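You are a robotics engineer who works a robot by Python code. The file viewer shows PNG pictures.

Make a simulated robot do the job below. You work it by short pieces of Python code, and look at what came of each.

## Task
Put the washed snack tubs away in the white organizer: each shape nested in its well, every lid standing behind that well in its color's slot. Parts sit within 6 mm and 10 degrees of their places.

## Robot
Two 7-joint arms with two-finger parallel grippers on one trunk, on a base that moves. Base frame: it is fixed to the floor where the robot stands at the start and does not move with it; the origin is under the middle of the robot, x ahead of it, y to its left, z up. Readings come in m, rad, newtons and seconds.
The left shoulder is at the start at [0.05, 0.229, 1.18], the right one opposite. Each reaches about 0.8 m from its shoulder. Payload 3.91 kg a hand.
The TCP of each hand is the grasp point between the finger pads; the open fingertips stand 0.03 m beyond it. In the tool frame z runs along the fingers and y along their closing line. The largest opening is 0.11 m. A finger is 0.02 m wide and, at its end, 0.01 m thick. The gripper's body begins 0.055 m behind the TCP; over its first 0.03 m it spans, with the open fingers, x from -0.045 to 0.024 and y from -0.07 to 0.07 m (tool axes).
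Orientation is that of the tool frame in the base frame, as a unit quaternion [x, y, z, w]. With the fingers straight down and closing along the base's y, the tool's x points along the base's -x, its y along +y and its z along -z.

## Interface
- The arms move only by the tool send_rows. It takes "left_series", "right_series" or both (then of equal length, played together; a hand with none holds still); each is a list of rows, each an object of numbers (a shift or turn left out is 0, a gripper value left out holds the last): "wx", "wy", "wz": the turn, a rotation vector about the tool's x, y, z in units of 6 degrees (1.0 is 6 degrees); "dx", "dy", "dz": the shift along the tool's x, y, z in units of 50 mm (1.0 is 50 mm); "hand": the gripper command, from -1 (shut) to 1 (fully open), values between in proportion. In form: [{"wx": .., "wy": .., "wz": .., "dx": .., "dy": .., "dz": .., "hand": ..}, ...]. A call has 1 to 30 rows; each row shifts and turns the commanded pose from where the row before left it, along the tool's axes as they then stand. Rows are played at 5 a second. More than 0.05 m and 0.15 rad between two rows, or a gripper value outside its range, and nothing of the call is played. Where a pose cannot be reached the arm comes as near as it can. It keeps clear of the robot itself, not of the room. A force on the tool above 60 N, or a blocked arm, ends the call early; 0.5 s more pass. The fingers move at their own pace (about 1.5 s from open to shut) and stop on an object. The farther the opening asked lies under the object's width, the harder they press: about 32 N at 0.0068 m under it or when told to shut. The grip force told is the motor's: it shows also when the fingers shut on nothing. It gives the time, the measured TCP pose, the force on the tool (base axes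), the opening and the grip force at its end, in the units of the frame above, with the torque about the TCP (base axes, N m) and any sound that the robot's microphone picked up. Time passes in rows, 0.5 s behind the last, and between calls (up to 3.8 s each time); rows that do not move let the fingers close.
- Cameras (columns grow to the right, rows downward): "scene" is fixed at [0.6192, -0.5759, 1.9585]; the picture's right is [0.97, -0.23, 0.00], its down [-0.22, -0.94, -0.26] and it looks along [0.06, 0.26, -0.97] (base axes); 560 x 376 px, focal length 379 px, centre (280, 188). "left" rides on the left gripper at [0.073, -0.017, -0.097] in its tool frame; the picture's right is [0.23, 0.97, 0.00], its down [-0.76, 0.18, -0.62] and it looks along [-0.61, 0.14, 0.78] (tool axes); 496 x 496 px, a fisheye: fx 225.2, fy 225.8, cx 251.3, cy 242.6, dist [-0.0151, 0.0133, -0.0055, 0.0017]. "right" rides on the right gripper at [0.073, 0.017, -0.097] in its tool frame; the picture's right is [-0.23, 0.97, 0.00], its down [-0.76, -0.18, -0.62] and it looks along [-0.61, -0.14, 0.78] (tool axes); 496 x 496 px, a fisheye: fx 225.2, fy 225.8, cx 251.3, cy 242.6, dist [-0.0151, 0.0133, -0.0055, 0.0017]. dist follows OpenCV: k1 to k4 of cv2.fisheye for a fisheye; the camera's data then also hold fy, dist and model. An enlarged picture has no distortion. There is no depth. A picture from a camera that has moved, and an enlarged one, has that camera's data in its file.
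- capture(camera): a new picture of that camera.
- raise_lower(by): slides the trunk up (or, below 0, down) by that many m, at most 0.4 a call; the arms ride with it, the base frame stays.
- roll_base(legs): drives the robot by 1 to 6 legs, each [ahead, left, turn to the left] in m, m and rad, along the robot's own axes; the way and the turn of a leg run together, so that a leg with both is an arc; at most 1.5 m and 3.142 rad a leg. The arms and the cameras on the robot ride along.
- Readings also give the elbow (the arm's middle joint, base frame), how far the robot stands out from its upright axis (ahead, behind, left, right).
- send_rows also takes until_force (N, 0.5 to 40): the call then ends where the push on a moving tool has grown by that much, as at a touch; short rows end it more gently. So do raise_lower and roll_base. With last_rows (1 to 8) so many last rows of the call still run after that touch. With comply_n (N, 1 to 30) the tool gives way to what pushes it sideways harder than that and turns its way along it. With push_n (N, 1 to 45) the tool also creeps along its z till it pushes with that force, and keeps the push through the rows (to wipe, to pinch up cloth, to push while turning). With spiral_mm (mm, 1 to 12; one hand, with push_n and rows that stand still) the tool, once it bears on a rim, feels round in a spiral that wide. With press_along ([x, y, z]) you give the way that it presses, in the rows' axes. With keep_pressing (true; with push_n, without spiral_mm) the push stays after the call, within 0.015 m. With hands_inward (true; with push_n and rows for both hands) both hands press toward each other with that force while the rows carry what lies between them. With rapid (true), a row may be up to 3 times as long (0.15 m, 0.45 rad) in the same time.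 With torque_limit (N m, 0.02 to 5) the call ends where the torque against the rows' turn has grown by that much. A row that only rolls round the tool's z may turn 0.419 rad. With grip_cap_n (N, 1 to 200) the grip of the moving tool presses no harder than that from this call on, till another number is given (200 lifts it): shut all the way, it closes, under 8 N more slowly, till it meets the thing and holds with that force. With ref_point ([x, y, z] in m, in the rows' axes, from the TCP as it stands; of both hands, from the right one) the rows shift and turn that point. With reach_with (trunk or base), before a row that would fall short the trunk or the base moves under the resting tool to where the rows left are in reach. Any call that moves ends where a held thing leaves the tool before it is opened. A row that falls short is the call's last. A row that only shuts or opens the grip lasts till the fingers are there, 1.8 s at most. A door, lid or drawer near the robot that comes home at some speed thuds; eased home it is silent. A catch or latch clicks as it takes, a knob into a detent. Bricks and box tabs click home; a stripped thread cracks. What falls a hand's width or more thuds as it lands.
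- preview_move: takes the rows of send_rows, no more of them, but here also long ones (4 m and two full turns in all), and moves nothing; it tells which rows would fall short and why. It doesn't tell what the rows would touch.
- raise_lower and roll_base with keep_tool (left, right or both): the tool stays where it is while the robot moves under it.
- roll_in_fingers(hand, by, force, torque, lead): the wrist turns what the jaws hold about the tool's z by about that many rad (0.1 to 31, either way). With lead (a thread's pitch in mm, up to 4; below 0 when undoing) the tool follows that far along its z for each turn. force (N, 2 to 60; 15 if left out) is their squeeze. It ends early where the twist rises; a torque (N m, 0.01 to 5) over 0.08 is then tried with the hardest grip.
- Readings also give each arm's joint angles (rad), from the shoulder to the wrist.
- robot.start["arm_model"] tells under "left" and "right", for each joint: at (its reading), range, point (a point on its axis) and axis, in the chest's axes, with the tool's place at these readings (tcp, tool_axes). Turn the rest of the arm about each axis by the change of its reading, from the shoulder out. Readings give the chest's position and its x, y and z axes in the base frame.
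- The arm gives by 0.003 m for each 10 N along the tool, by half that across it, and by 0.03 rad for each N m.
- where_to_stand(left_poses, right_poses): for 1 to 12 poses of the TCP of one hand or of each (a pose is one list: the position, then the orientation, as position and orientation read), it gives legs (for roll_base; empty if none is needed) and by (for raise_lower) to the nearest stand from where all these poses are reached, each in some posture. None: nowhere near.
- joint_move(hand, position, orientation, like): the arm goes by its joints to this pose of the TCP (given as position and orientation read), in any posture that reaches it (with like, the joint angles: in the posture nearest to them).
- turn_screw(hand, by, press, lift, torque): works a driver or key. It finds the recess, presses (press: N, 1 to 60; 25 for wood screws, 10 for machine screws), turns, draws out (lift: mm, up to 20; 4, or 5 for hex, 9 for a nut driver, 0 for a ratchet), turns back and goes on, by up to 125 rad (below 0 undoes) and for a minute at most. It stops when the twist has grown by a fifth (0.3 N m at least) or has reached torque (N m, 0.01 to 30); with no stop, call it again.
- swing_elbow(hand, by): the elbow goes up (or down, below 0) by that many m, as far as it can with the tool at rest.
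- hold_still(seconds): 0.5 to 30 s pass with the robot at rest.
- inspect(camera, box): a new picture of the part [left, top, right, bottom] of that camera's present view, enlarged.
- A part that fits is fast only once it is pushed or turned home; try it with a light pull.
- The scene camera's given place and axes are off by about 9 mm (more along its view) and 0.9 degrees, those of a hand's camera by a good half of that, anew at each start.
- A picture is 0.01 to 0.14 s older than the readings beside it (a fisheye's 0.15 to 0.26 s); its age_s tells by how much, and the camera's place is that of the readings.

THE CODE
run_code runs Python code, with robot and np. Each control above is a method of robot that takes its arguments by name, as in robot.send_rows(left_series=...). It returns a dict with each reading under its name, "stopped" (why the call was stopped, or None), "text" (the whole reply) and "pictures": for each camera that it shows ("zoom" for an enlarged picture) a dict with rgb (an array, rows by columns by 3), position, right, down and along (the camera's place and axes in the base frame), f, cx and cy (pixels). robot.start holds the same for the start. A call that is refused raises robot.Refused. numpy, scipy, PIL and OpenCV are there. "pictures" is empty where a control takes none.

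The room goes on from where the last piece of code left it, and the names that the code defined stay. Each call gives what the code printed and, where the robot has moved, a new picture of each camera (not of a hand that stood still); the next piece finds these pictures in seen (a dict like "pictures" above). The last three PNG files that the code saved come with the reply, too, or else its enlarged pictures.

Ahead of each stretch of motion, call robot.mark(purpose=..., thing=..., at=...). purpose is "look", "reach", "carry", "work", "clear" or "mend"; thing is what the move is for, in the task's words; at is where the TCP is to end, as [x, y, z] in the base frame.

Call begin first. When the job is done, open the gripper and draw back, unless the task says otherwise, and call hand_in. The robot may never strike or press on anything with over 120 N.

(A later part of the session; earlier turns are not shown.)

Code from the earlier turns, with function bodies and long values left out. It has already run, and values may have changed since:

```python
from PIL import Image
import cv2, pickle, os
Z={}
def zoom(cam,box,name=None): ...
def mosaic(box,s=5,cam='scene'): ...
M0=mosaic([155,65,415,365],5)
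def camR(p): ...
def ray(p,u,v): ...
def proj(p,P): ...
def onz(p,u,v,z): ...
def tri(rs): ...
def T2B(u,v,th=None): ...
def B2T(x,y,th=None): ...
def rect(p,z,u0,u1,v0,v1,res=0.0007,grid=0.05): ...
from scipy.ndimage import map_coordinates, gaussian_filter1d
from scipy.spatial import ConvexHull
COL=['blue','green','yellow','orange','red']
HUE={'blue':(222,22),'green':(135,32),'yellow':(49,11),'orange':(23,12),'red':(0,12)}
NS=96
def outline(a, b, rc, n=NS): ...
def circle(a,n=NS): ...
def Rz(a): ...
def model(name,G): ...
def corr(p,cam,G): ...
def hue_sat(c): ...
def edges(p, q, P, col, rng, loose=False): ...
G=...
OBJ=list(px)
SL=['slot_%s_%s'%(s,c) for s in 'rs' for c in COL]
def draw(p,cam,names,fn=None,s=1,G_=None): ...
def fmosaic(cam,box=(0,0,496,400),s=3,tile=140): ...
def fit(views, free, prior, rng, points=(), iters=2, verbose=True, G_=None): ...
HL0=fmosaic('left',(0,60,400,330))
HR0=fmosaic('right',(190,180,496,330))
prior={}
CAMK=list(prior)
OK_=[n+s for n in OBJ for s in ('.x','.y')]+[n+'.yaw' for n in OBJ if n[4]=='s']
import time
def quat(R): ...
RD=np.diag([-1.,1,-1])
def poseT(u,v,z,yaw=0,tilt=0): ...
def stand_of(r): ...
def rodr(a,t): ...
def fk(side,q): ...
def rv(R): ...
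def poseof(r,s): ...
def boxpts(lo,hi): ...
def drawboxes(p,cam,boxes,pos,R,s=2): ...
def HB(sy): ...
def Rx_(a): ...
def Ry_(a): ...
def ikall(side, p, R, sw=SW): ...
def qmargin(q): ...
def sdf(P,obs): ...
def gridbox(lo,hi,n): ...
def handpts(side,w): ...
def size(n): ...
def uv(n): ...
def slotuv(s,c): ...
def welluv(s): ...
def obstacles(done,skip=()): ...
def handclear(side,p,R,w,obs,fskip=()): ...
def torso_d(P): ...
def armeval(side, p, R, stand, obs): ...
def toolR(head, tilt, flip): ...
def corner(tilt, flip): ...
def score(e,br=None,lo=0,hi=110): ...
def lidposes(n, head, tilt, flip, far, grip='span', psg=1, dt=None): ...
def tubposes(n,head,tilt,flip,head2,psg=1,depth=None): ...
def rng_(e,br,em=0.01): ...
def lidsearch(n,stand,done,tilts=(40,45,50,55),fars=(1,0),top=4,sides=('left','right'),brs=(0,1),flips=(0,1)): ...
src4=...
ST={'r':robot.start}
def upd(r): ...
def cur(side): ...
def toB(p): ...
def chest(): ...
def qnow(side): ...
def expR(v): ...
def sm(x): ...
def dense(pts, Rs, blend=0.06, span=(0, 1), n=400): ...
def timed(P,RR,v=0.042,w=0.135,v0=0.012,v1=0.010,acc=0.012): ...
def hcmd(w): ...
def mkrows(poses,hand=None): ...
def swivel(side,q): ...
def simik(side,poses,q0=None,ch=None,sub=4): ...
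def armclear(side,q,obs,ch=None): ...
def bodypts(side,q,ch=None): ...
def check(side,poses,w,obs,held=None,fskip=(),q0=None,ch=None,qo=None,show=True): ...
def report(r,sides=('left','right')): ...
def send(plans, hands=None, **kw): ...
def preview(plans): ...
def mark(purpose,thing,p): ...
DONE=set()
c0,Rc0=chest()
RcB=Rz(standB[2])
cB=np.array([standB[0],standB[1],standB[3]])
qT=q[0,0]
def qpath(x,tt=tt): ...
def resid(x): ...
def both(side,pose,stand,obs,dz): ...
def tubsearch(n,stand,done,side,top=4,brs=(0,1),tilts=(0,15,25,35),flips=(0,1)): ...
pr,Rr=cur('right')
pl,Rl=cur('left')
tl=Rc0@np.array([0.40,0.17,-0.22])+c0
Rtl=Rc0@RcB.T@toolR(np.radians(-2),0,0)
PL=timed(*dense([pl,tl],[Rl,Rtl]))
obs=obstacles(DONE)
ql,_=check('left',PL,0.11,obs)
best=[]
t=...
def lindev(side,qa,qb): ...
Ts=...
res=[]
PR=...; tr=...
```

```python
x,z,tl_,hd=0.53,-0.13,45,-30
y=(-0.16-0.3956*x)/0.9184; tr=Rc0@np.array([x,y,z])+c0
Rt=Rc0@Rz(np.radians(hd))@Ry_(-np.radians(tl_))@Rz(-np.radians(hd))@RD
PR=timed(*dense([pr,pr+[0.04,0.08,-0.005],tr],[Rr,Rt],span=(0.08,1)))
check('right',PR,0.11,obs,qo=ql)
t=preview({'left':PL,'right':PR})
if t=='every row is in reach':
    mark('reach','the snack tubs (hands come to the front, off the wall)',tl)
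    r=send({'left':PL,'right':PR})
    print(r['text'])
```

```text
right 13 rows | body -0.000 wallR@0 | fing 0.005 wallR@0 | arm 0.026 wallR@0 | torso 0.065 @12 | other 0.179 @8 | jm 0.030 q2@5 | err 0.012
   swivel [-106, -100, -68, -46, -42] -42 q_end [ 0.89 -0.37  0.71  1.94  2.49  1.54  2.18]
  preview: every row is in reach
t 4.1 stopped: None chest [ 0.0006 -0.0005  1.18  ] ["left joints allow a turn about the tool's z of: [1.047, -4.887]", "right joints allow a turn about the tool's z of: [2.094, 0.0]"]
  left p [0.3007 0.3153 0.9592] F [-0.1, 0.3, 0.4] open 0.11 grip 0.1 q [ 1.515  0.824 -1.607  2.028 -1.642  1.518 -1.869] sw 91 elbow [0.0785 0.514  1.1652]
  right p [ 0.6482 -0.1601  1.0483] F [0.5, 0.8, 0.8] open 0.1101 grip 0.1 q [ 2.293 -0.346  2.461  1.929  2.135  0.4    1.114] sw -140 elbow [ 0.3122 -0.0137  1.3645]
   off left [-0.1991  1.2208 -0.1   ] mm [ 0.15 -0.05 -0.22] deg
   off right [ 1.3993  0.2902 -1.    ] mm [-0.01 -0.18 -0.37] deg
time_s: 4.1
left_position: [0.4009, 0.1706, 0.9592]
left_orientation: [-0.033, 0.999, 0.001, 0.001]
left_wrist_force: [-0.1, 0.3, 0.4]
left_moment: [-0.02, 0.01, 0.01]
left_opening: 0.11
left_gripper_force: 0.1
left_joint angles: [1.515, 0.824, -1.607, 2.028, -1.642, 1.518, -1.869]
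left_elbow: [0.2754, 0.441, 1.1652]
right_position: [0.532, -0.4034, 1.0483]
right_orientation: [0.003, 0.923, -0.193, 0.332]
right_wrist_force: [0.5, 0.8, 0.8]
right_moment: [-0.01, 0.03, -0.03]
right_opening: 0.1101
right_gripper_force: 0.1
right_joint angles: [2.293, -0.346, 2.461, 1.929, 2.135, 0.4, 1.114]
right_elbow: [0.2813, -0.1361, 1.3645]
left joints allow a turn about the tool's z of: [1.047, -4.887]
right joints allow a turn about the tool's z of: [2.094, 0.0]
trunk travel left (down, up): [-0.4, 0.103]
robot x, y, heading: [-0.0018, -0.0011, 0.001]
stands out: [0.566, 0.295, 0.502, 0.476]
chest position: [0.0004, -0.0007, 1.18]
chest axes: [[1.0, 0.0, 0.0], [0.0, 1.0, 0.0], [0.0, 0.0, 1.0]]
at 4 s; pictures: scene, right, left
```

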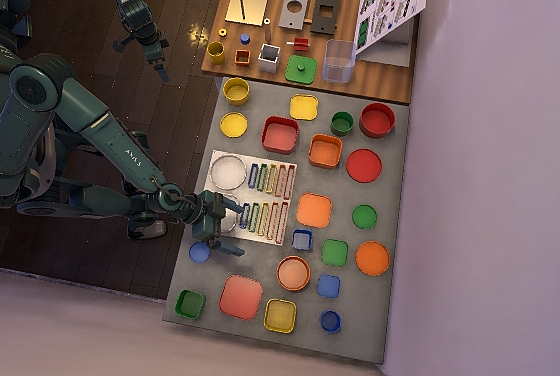

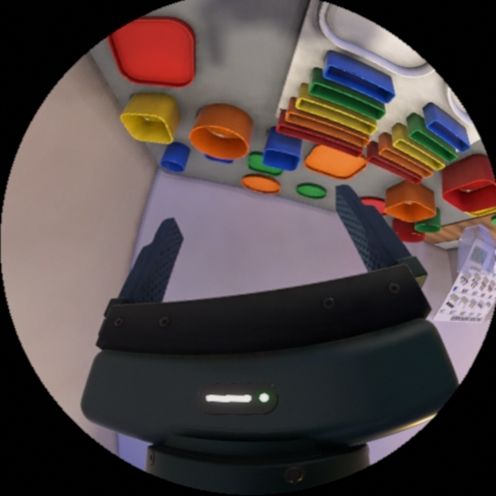

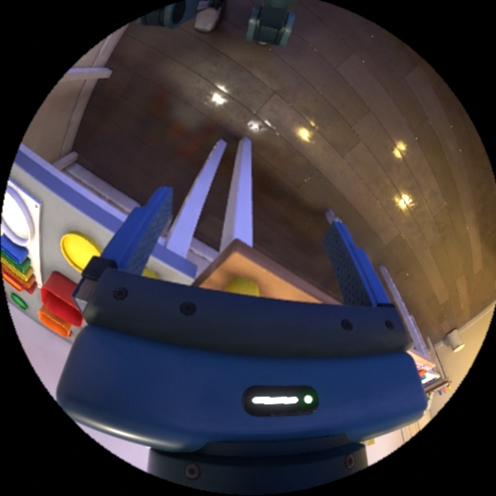

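```python
HR1=fmosaic('right',(90,0,496,250)); HL1=fmosaic('left',(0,130,200,350))
a=zoom('scene',[150,170,270,280],'Se'); ST1=ST['r']
qa=qnow('right')
for T in Ts: print(lindev('right',qa,T[2]))
for f in np.linspace(0,1,9):
    qq=qa*(1-f)+Ts[2][2]*f; pp,RR_,pts,_=fk('right',qq); print('     ',Rc0@pp+c0,RR_[:,2].round(2),Rc0@pts[3]+c0)
draw(HR1,'right',OBJ+SL,'d.png')
Image.fromarray(drawboxes(Z['Se'],'scene',HB(1),*poseof(ST['r'],'right'))).save('d2.png')
```

```text
(np.float64(0.5264850801217751), np.float64(0.0))
(np.float64(0.6233923973785642), np.float64(0.0))
(np.float64(0.5187370296751277), np.float64(0.0))
(np.float64(0.6154721636476077), np.float64(0.0))
(np.float64(0.5331411454938277), np.float64(0.0))
(np.float64(0.6325621372575144), np.float64(0.0))
      [ 0.6486 -0.1604  1.0481] [ 0.61 -0.36 -0.71] [ 0.3138 -0.0133  1.3633]
      [ 0.6135 -0.3688  1.0587] [ 0.21 -0.78 -0.59] [ 0.3672 -0.0331  1.3164]
      [ 0.543  -0.5163  1.155 ] [-0.18 -0.97 -0.16] [ 0.4064 -0.058   1.2595]
      [ 0.4944 -0.5528  1.3077] [-0.29 -0.85  0.44] [ 0.4298 -0.0878  1.1977]
      [ 0.5088 -0.4697  1.4404] [-0.01 -0.47  0.88] [ 0.4371 -0.1219  1.1357]
      [ 0.5803 -0.3108  1.4703] [ 0.5  -0.01  0.87] [ 0.4292 -0.1596  1.0777]
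      [ 0.6575 -0.1539  1.3615] [0.89 0.3  0.35] [ 0.4081 -0.2004  1.0273]
      [ 0.6797 -0.0705  1.1517] [ 0.87  0.32 -0.39] [ 0.376  -0.2438  0.9876]
      [ 0.6184 -0.0895  0.9294] [ 0.42  0.04 -0.91] [ 0.3359 -0.2889  0.9614]
at 4 s; pictures: d.png, d2.png
```

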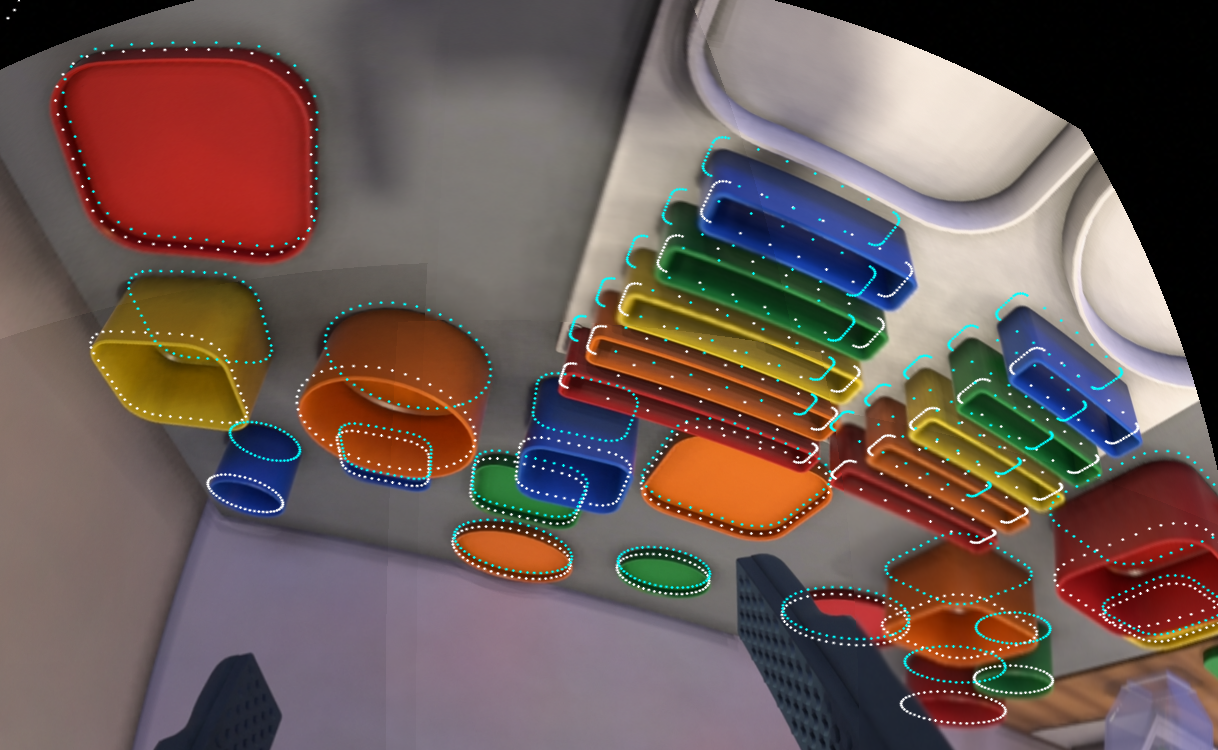

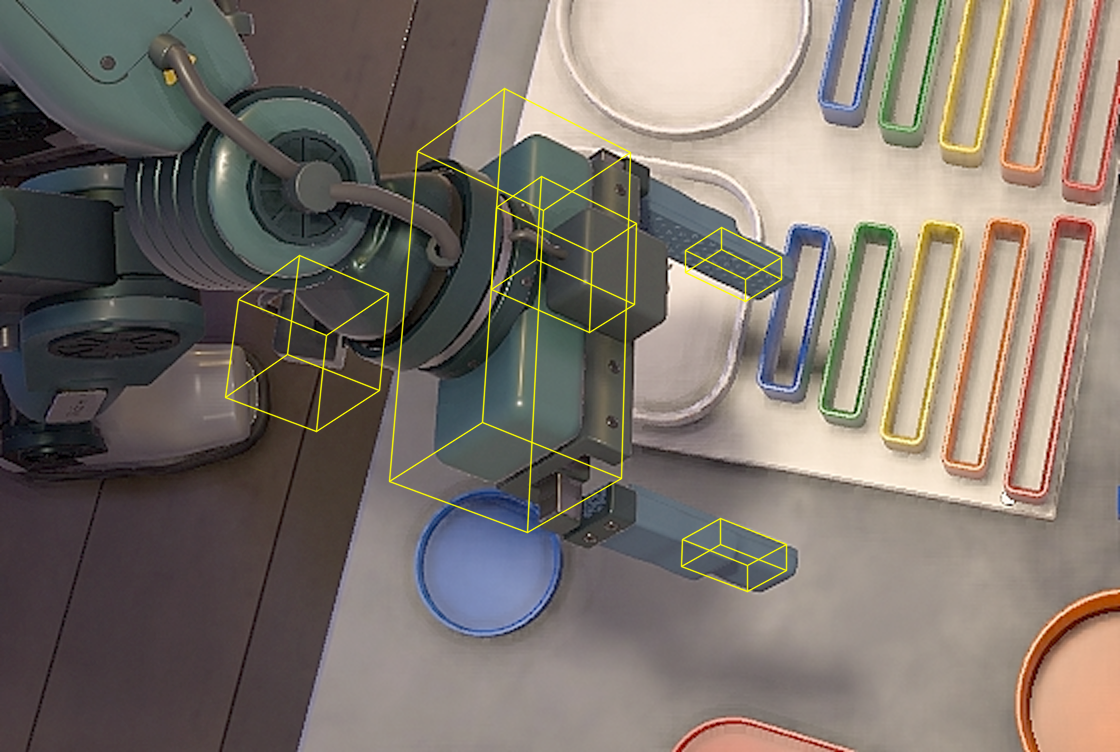

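```python
src4=src4.replace("gridbox((-.045,-.016,-.105),(-.045,.016,-.06),(1,3,3))","gridbox((-.045,-.016,-.1),(-.045,.016,-.055),(1,3,3))"); exec(src4); open('lib4.py','w').write(src4)
pw=RcB.T@(np.array([0.785,-0.29,1.02])-cB); Rw=RcB.T@toolR(0,np.radians(15),0)
q,E,W,S=ikall('right',pw,Rw,np.radians([45])); qT=q[0,0]; print(qT)
mark('reach','the snack tubs (working height and posture)',Rc0@pw+c0+[0,0,0.09])
report(robot.raise_lower(by=0.09))
cb=np.array(ST['r']['chest position'])
try:
    r=robot.joint_move(hand='right',position=(cb+pw).tolist(),orientation=quat(Rw),like=qT.tolist()); report(r)
except robot.Refused as e: print('refused',e)
```

```text
[ 0.66    0.7017 -0.3756  1.6245  0.8122 -1.7444  0.2288]
t 5.8 stopped: None chest [0.0015 0.0003 1.2678] []
  left p [0.3009 0.3147 1.0468] F [-0.1, 0.4, -0.1] open 0.11 grip 0.0 q [ 1.525  0.824 -1.618  2.028 -1.637  1.513 -1.868] sw 91 elbow [0.0779 0.5145 1.257 ]
  right p [ 0.6489 -0.1606  1.1365] F [-0.8, 0.3, 0.2] open 0.1101 grip 0.1 q [ 2.304 -0.337  2.473  1.929  2.136  0.389  1.1  ] sw -141 elbow [ 0.3092 -0.0181  1.4529]
t 15.1 stopped: None chest [ 0.0001 -0.0006  1.2701] []
  left p [0.3011 0.3156 1.0482] F [-0.1, -0.8, 0.7] open 0.11 grip 0.0 q [ 1.524  0.824 -1.62   2.028 -1.641  1.511 -1.869] sw 91 elbow [0.079  0.5154 1.2588]
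  right p [ 0.6189 -0.1004  1.019 ] F [-0.9, 0.0, 0.5] open 0.1101 grip 0.1 q [ 0.658  0.693 -0.368  1.614  0.803 -1.745  0.22 ] sw 44 elbow [ 0.3633 -0.3016  1.0884]
at 15 s; pictures: scene, right, left
```

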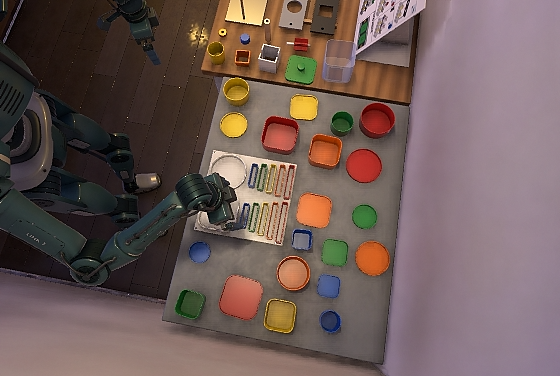

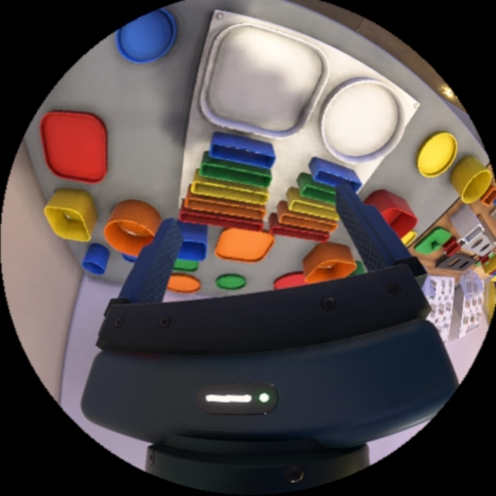

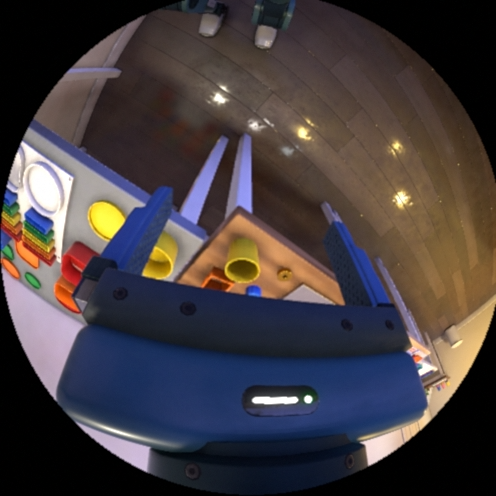

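```python
src7=r'''
OA=outline(1,0,0); OB=outline(0,1,0); OC=outline(0,0,1); CI=circle(1)
def ol(a,b,rc): return a*OA+b*OB+rc*OC
FR={}
def two(o,z,o2,z2): return np.vstack([np.c_[o,np.full(len(o),z)],np.c_[o2,np.full(len(o),z2)]])
def model(name,G):
    kind,sh,col=name.split('_')[:3]; i=COL.index(col)
    if kind=='slot':
        o=ol(G['sw'],G['_'.join(name.split('_')[:3])+'.l'],G['src'])+np.array([i*G['sud'],G['sv']*(1 if sh=='r' else -1)])
        return two(o,G['zt']+G['sh'],o,G['zt']+G['ph'])@Rz(G['oyaw']).T+np.array([G['ox'],G['oy'],0])
    a=G[kind+'a0']+i*G[kind+'ad']; h=G[kind+'h']; ab=a-(G['taper'] if kind=='tub' else 0)
    if sh=='r': o=CI*a; ob=CI*ab
    else: rc=G[kind+'rc0']+i*G[kind+'rcd']; o=ol(a,a,rc); ob=ol(ab,ab,rc)
    P=two(o,h,ob,0)
    if name in FR:
        p,R=FR[name]; P=P@expR(np.array([G[name+'.rx'],G[name+'.ry'],G[name+'.rz']])).T+np.array([G[name+'.x'],G[name+'.y'],G[name+'.z']])
        return P@R.T+p
    return P@Rz(G[name+'.yaw'] if sh=='s' else 0).T+np.array([G[name+'.x'],G[name+'.y'],G['zt']])
def keysof(name):
    kind,sh,col=name.split('_')[:3]
    if kind=='slot': return ['sw','src','sud','sv','zt','sh','ph','oyaw','ox','oy','_'.join(name.split('_')[:3])+'.l']
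    k=[kind+s for s in ('a0','ad','h','rc0','rcd')]+['zt','taper']
    return k+[name+s for s in ('.x','.y','.z','.yaw','.rx','.ry','.rz')]
def edges(p,q,P,col,rng,loose=False):
    c=(P-q['position'])@camR(q); cz=c[:,2]/np.linalg.norm(c,axis=1)
    if cz.max()<0.3 or cz.min()<0.05: return None
    uv=proj(q,P); H,W=p['rgb'].shape[:2]
    if uv[:,0].max()<0 or uv[:,1].max()<0 or uv[:,0].min()>W or uv[:,1].min()>H: return None
    m=c.mean(0); m/=np.linalg.norm(m); e1=np.cross(m,[0,1,0]); e1/=np.linalg.norm(e1); e2=np.cross(m,e1)
    w=np.c_[c@e1,c@e2]/(c@m)[:,None]; hull=ConvexHull(w); eq=hull.equations
    d=w@eq[:,:2].T+eq[:,2]; idx=np.where(d.max(1)>-2e-4)[0]; n=len(P)//2
    base=(idx//n)*n; tg=uv[base+(idx%n+1)%n]-uv[base+(idx%n-1)%n]
    nr=np.c_[tg[:,1],-tg[:,0]]; nr/=np.linalg.norm(nr,axis=1)[:,None]+1e-9
    nr*=np.sign((nr*(uv[idx]-uv.mean(0))).sum(1))[:,None]
    s=np.arange(-rng-5,rng+5.01,0.5); S=uv[idx][:,None,:]+s[None,:,None]*nr[:,None,:]
    ok=(S[...,0].min(1)>1)&(S[...,1].min(1)>1)&(S[...,0].max(1)<W-2)&(S[...,1].max(1)<H-2)
    pr=cv2.remap(p['rgb'],S[...,0].astype(np.float32),S[...,1].astype(np.float32),cv2.INTER_LINEAR).astype(np.float32)
    h,sa,va=[x.reshape(pr.shape[:2]) for x in hue_sat(gaussian_filter1d(pr,1.0,axis=1))]
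    h0,dh=HUE[col]; ins=(abs((h-h0+180)%360-180)<dh)&(sa>0.42)&(va>0.1); bg=(sa<0.36)&(va>0.14)
    if loose: bg=bg|((abs((h-h0+180)%360-180)>dh+8)&(va>0.2))
    g=np.linalg.norm(gaussian_filter1d(pr,1.5,axis=1,order=1),axis=2); out=[]
    for k in np.where(ok)[0]:
        cs=[j for j in np.where(ins[k,:-1]&~ins[k,1:])[0] if 9<j<len(s)-11 and ins[k,j-3:j].all() and bg[k,j+6:j+10].all()]
        if not cs: continue
        j=min(cs,key=lambda j:abs(s[j])); m=g[k,j-3:j+4].argmax()+j-3
        if m in (j-3,j+3) or g[k,m]<2: continue
        off=0.5*(g[k,m-1]-g[k,m+1])/(g[k,m-1]-2*g[k,m]+g[k,m+1]-1e-9)
        out.append((idx[k],*(uv[idx[k]]+(s[m]+0.5*off)*nr[k]),*nr[k]))
    return np.array(out) if len(out)>=6 else None
VIEWS=[]
def addview(p,cam,names,tag=None):
    p['view']=tag or 'v%d'%len(VIEWS)
    if cam!='scene':
        for i in range(3):
            for k,sd in (('.t%d',0.0004),('.r%d',0.0012)): G[p['view']+k%i]=0.; prior[p['view']+k%i]=(0,sd)
    VIEWS.append((p,cam,list(names))); return VIEWS[-1]
def vkeys(views): return [p['view']+k%i for p,cam,_ in views if cam!='scene' for i in range(3) for k in ('.t%d','.r%d')]
def fit(views,free,rngs,points=(),verbose=True,loose=False,wb=0.5):
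    ix={k:i for i,k in enumerate(free)}
    for rng in rngs:
        obs=[]
        for vi,(p,cam,names) in enumerate(views):
            q=corr(p,cam,G)
            for n in names:
                e=edges(p,q,model(n,G),n.split('_')[2],rng,loose)
                if e is not None: obs.append((vi,n,e))
        for it in range(5):
            H=np.zeros((len(free),)*2); b=np.zeros(len(free)); qs=[corr(p,cam,G) for p,cam,_ in views]; ms={}; rr=[]
            def add(q,p,cam,P,dP,e,nrm,w):
                uv=proj(q,P); r=((uv-e)*nrm).sum(1)
                D=np.stack([((proj(q,P+np.eye(3)[i]*1e-5)-uv)*nrm).sum(1)/1e-5 for i in range(3)],1)
                cols=[];J=[]
                for k,d in dP: cols.append(ix[k]); J.append((D*d).sum(1))
                R=camR(q); X=np.cross(D,P-q['position'])
                for i in range(3):
                    for k,v in ((cam+'.t%d'%i,-D@R[:,i]),(cam+'.r%d'%i,X@R[:,i]),(p.get('view','')+'.t%d'%i,-D[:,i]),(p.get('view','')+'.r%d'%i,X[:,i])):
                        if k in ix: cols.append(ix[k]); J.append(v)
                if not cols: return r
                J=np.array(J).T; sc=max(1.0,rng/3/(it+1)); w=w/(1+(r/sc)**2)/1.5**2
                H[np.ix_(cols,cols)]+=J.T@(J*w[:,None]); b[cols]+=J.T@(w*r); return r
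            for vi,n,e in obs:
                if n not in ms:
                    P=model(n,G); dP=[]
                    for k in keysof(n):
                        if k in ix: g0=G[k]; G[k]=g0+1e-5; dP.append((k,(model(n,G)-P)/1e-5)); G[k]=g0
                    ms[n]=(P,dP)
                P,dP=ms[n]; i=e[:,0].astype(int)
                rr.append(add(qs[vi],views[vi][0],views[vi][1],P[i],[(k,d[i]) for k,d in dP],e[:,1:3],e[:,3:5],np.where(i<NS,1,wb)*(0.4 if n[:4]=='slot' else 1)))
            for p,cam,f,ks,u,v,w in points:
                P=f(G); dP=[]
                for k in ks:
                    if k in ix: g0=G[k]; G[k]=g0+1e-5; dP.append((k,np.tile((f(G)-P)/1e-5,(2,1)))); G[k]=g0
                add(corr(p,cam,G),p,cam,np.tile(P,(2,1)),dP,np.array([[u,v]]*2),np.eye(2),np.full(2,w))
            for k,i in ix.items():
                m,sd=prior.get(k,(G[k],0.02 if not k.endswith(('yaw','.rx','.ry','.rz')) else 0.1)); H[i,i]+=1/sd**2; b[i]+=(G[k]-m)/sd**2
            dx=-np.linalg.solve(H,b)
            for k,i in ix.items(): G[k]+=dx[i]
    fit.sd=dict(zip(free,np.sqrt(np.diag(np.linalg.inv(H))))); fit.obs=obs; fit.rr=rr
    if verbose:
        for vi in range(len(views)):
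            a=[r for (v,n,e),r in zip(obs,rr) if v==vi]
            if a: a=np.concatenate(a); print('%s(%s) n%d %.2fpx'%(views[vi][0].get('view'),views[vi][1][0],len(a),np.median(abs(a))),end='; ')
        print()
def show(keys,s=1000): print(' '.join('%s=%.2f(%.2f)'%(k,G[k]*s,fit.sd.get(k,0)*s) for k in keys))
'''
exec(src7); open('lib7.py','w').write(src7)
HR2=fmosaic('right',(20,0,496,300)); HL2=fmosaic('left',(0,110,330,330))
G.update(tubh=0.045,src=0.004,lidh=0.009,zt=0.844,ph=0.005,sh=0.035)
prior={k:v for k,v in prior.items() if k in CAMK}
addview(M0,'scene',OBJ+SL); addview(HL0,'left',OBJ+SL); addview(HR0,'right',OBJ); addview(HR1,'right',OBJ+SL); addview(HL1,'left',OBJ+SL); addview(HR2,'right',OBJ+SL); addview(HL2,'left',OBJ+SL)
SHK=['lidh','lida0','lidad','tuba0','tubad','taper','lidrc0','lidrcd','tubrc0','tubrcd','tubh']
ORK=['ox','oy','oyaw','sw','src','sud','sv','sh','ph']+[n+'.l' for n in SL]
t=time.time(); fit(VIEWS,OK_+ORK+SHK+CAMK+['zt']+vkeys(VIEWS),[14,8,4,3]); print(time.time()-t)
show(SHK+['zt']);show(ORK);show(CAMK);show(vkeys(VIEWS))
draw(HR2,'right',OBJ+SL,'d.png');draw(HR1,'right',OBJ+SL,'d2.png');
```

```text
v0(s) n1747 0.44px; v1(l) n728 0.40px; v2(r) n220 0.16px; v3(r) n844 0.42px; v4(l) n249 0.74px; v5(r) n1072 0.36px; v6(l) n276 0.28px; 
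11.575357675552368
lidh=8.68(0.14) lida0=30.50(0.08) lidad=6.09(0.03) tuba0=27.55(0.10) tubad=6.07(0.03) taper=1.52(0.13) lidrc0=16.46(0.47) lidrcd=3.22(0.16) tubrc0=13.29(0.56) tubrcd=2.96(0.23) tubh=44.89(0.16) zt=852.73(1.20)
ox=584.73(1.19) oy=-285.77(1.50) oyaw=-398.15(1.81) sw=9.12(0.16) src=4.86(0.44) sud=27.27(0.08) sv=62.17(0.14) sh=34.67(0.24) ph=7.39(0.36) slot_r_blue.l=34.78(0.32) slot_r_green.l=38.80(0.40) slot_r_yellow.l=44.89(0.50) slot_r_orange.l=48.21(0.26) slot_r_red.l=51.24(0.33) slot_s_blue.l=35.49(0.20) slot_s_green.l=41.34(0.24) slot_s_yellow.l=48.17(0.22) slot_s_orange.l=54.13(0.27) slot_s_red.l=60.11(0.23)
scene.t0=4.12(1.90) scene.r0=-1.23(1.32) scene.t1=-6.40(2.14) scene.r1=-11.49(1.57) scene.t2=-5.04(1.52) scene.r2=-13.58(1.35) left.t0=-0.81(1.35) left.r0=0.25(1.13) left.t1=0.21(1.44) left.r1=-1.06(1.22) left.t2=-3.81(1.07) left.r2=1.62(1.31) right.t0=-1.41(1.56) right.r0=-4.58(0.87) right.t1=2.45(1.16) right.r1=3.63(1.21) right.t2=-1.48(0.92) right.r2=-9.60(0.97)
v1.t0=-0.08(0.34) v1.r0=-0.63(0.85) v1.t1=-0.01(0.35) v1.r1=0.36(0.89) v1.t2=0.30(0.34) v1.r2=-0.58(0.83) v2.t0=0.11(0.38) v2.r0=-0.33(0.98) v2.t1=0.19(0.37) v2.r1=0.63(0.95) v2.t2=-0.11(0.37) v2.r2=0.59(0.88) v3.t0=-0.42(0.35) v3.r0=2.23(0.88) v3.t1=-0.24(0.33) v3.r1=2.93(0.84) v3.t2=-0.15(0.37) v3.r2=-0.73(0.85) v4.t0=0.13(0.35) v4.r0=0.44(0.93) v4.t1=0.30(0.36) v4.r1=-0.64(0.94) v4.t2=-0.22(0.36) v4.r2=0.68(0.86) v5.t0=0.30(0.34) v5.r0=-1.28(0.77) v5.t1=0.03(0.32) v5.r1=-4.27(0.83) v5.t2=0.18(0.33) v5.r2=0.37(0.80) v6.t0=-0.09(0.34) v6.r0=0.22(0.87) v6.t1=-0.30(0.33) v6.r1=0.34(0.90) v6.t2=-0.03(0.35) v6.r2=-0.21(0.86)
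at 15 s; pictures: d.png, d2.png
```

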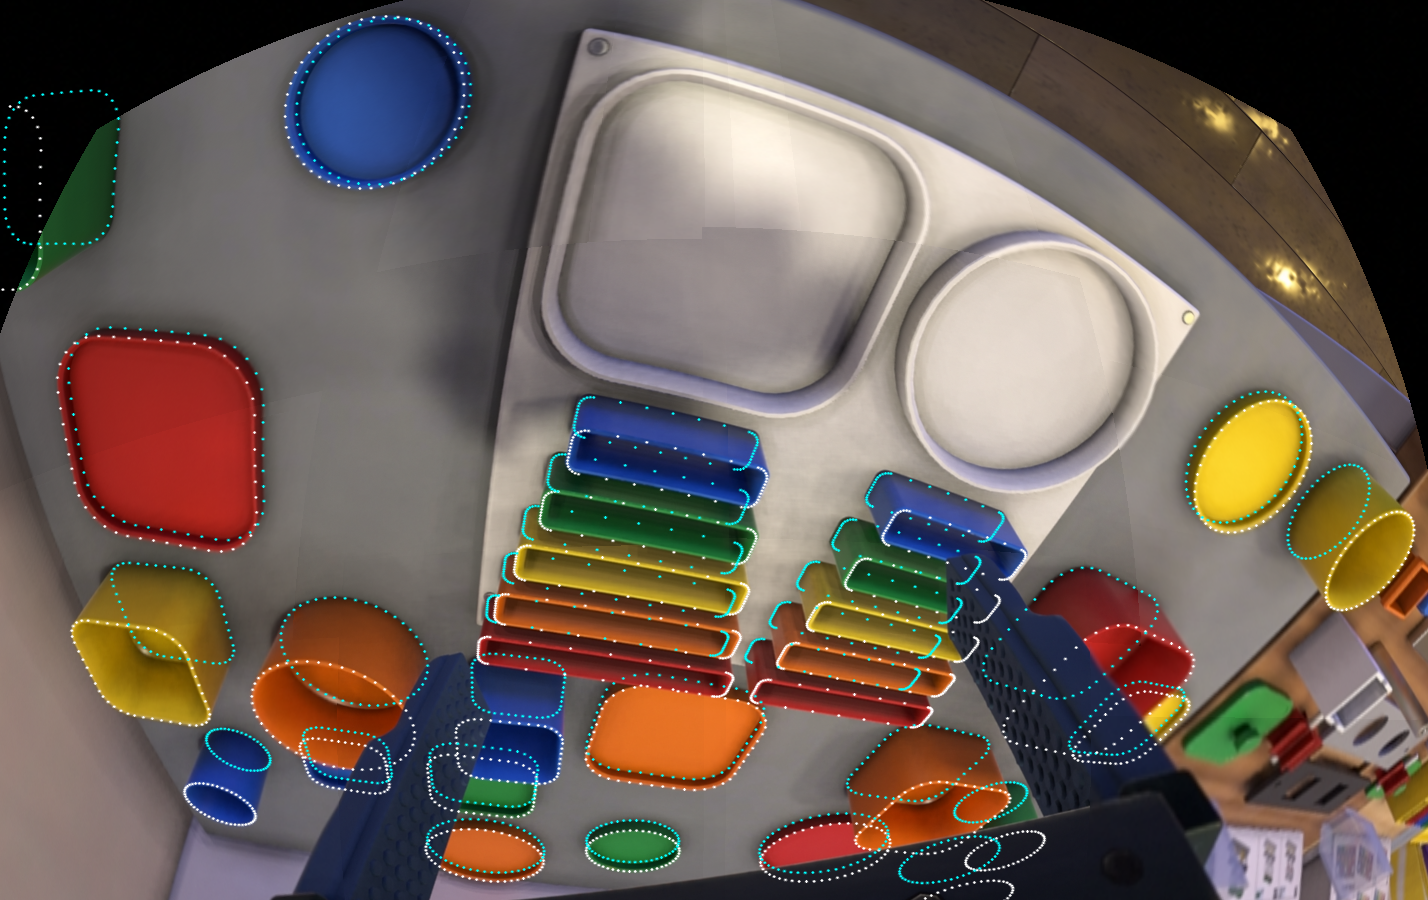

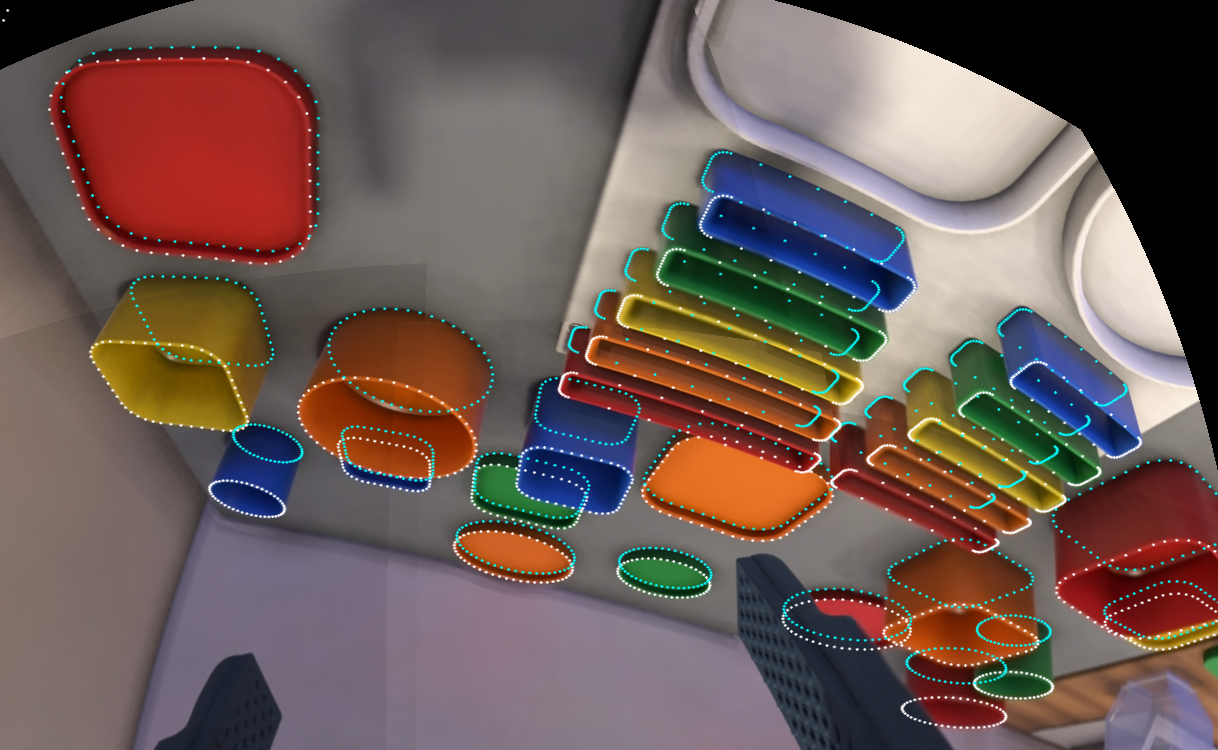

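```python
def fingerviews(side,w=None,tag=''):
    w=ST['r'][side+'_opening'] if w is None else w
    pos,R=poseof(ST['r'],side); p=robot.capture(camera=side)['pictures'][side]; ims=[]; zs=[]
    for sg in (-1,1):
        c=proj(p,pos+R@np.array([0,sg*(w/2+0.004),0.015]))[0]
        z=zoom(side,[float(c[0]-42),float(c[1]-42),float(c[0]+42),float(c[1]+42)]); zs.append(z)
        y0,y1=sorted([sg*w/2,sg*(w/2+0.01)])
        ims.append(drawboxes(z,side,[((-0.01,y0,0.0),(0.01,y1,0.03))],pos,R,s=1.5))
    return np.hstack(ims),zs,(pos,R)
a,zl,pl_=fingerviews('left'); b,zr,pr_=fingerviews('right')
Image.fromarray(np.vstack([a,b])).save('d.png')
a=zoom('scene',[190,0,420,100],'Sf'); b=zoom('right',[400,160,496,340],'Rg')
Image.fromarray(np.hstack([cv2.resize(Z['Sf']['rgb'],(1120,752)),cv2.resize(Z['Rg']['rgb'],(752,752))])).save('d2.png')
```

```text
at 15 s; pictures: d.png, d2.png
```

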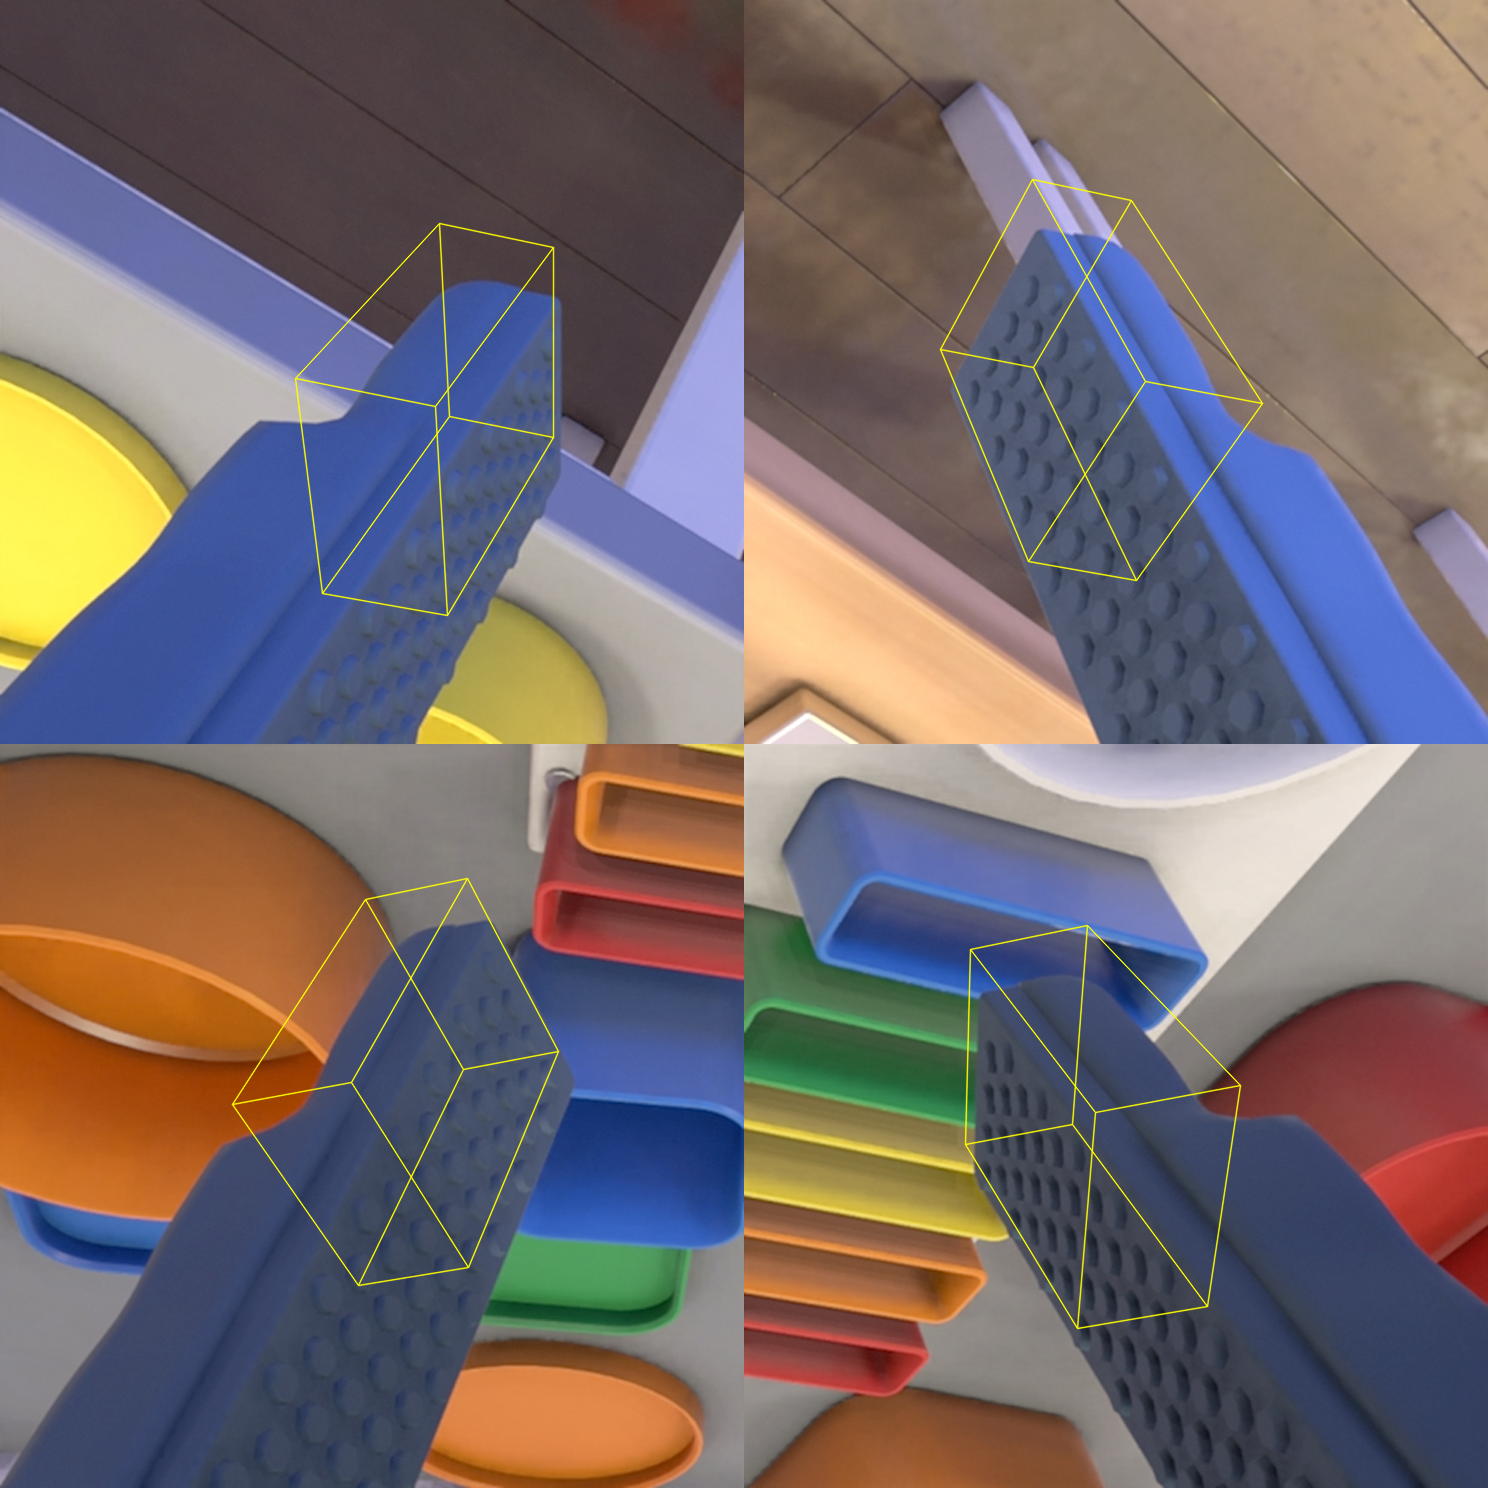

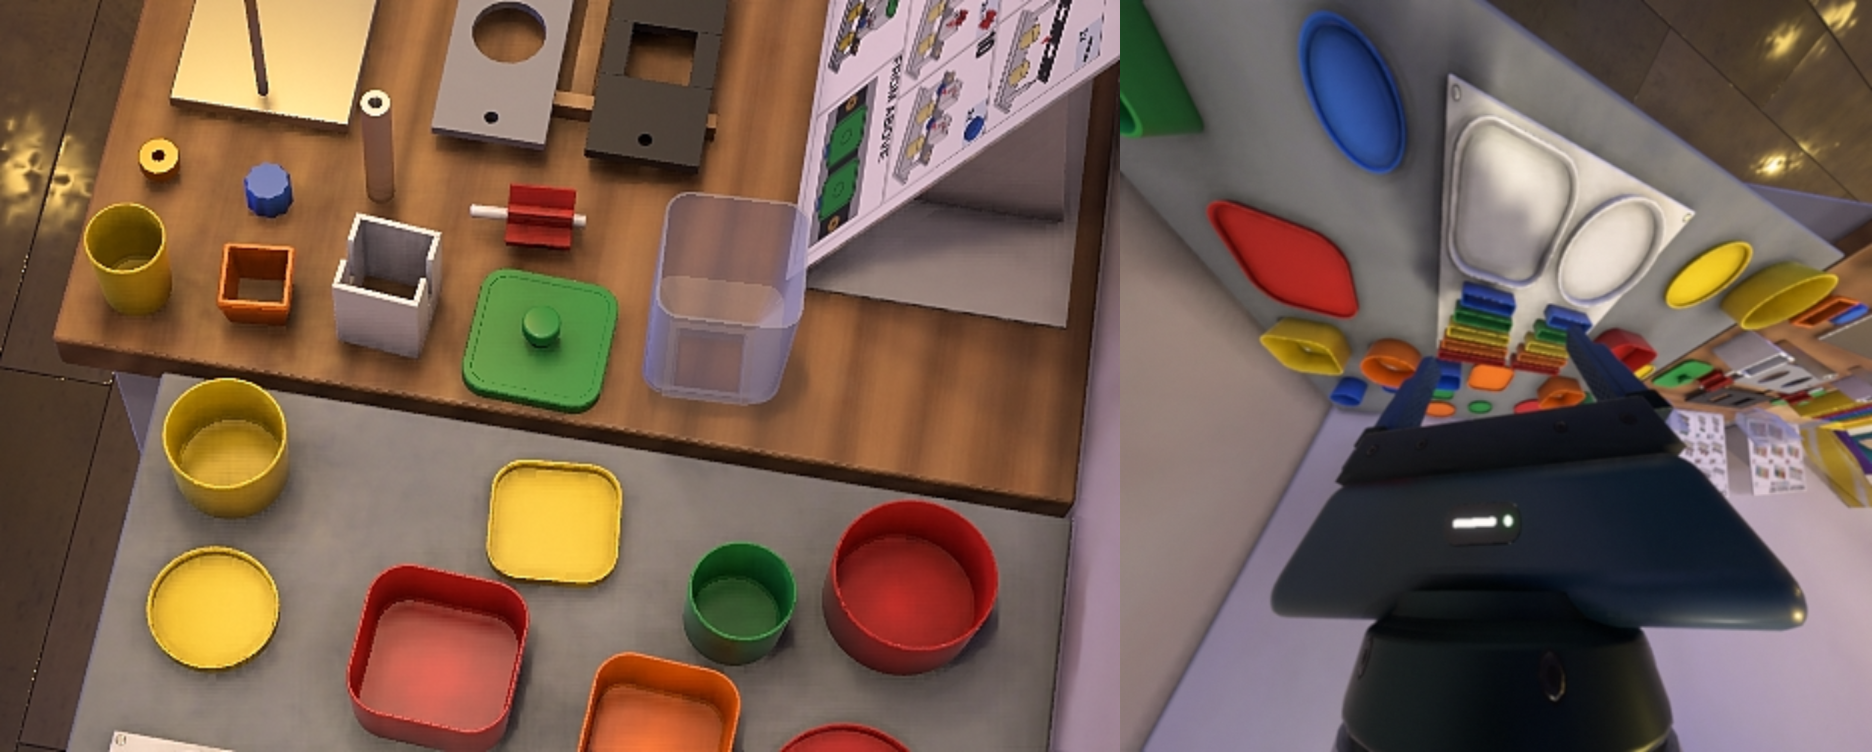

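```python
SCc=corr(robot.start['pictures']['scene'],'scene',G)
def FB(w): return [((-0.01,w/2,0.0),(0.01,w/2+0.01,0.03)),((-0.01,-w/2-0.01,0.0),(0.01,-w/2,0.03))]
def crop(z,pos,R,sg,w=0.11,s=6,hw=45):
    q=corr(z,'scene',G); c=proj(q,pos+R@np.array([0,sg*(w/2+0.005),0.01]))[0]; x0,y0=int(c[0]-hw),int(c[1]-hw)
    x0=int(np.clip(x0,0,560-2*hw)); y0=int(np.clip(y0,0,376-2*hw))
    p=dict(z); p['rgb']=z['rgb'][y0:y0+2*hw,x0:x0+2*hw]; p['cx']-=x0; p['cy']-=y0
    return p,drawboxes(p,'scene',FB(w),pos,R,s=s)
cs=[]
for z,r_,side,sg in [(Z['Sa'],robot.start,'left',-1),(Z['Sb'],robot.start,'right',1),(Z['Sb'],robot.start,'right',-1),(Z['Se'],ST1,'right',1),(Z['Se'],ST1,'right',-1)]:
    cs.append((*crop(z,*poseof(r_,side),sg),poseof(r_,side)))
z=zoom('scene',[200,190,280,250]); cs.append((*crop(z,*poseof(ST['r'],'right'),-1),poseof(ST['r'],'right')))
Image.fromarray(np.vstack([np.hstack([c[1] for c in cs[:3]]),np.hstack([c[1] for c in cs[3:]])])).save('d.png')
```

```text
at 15 s; pictures: d.png
```

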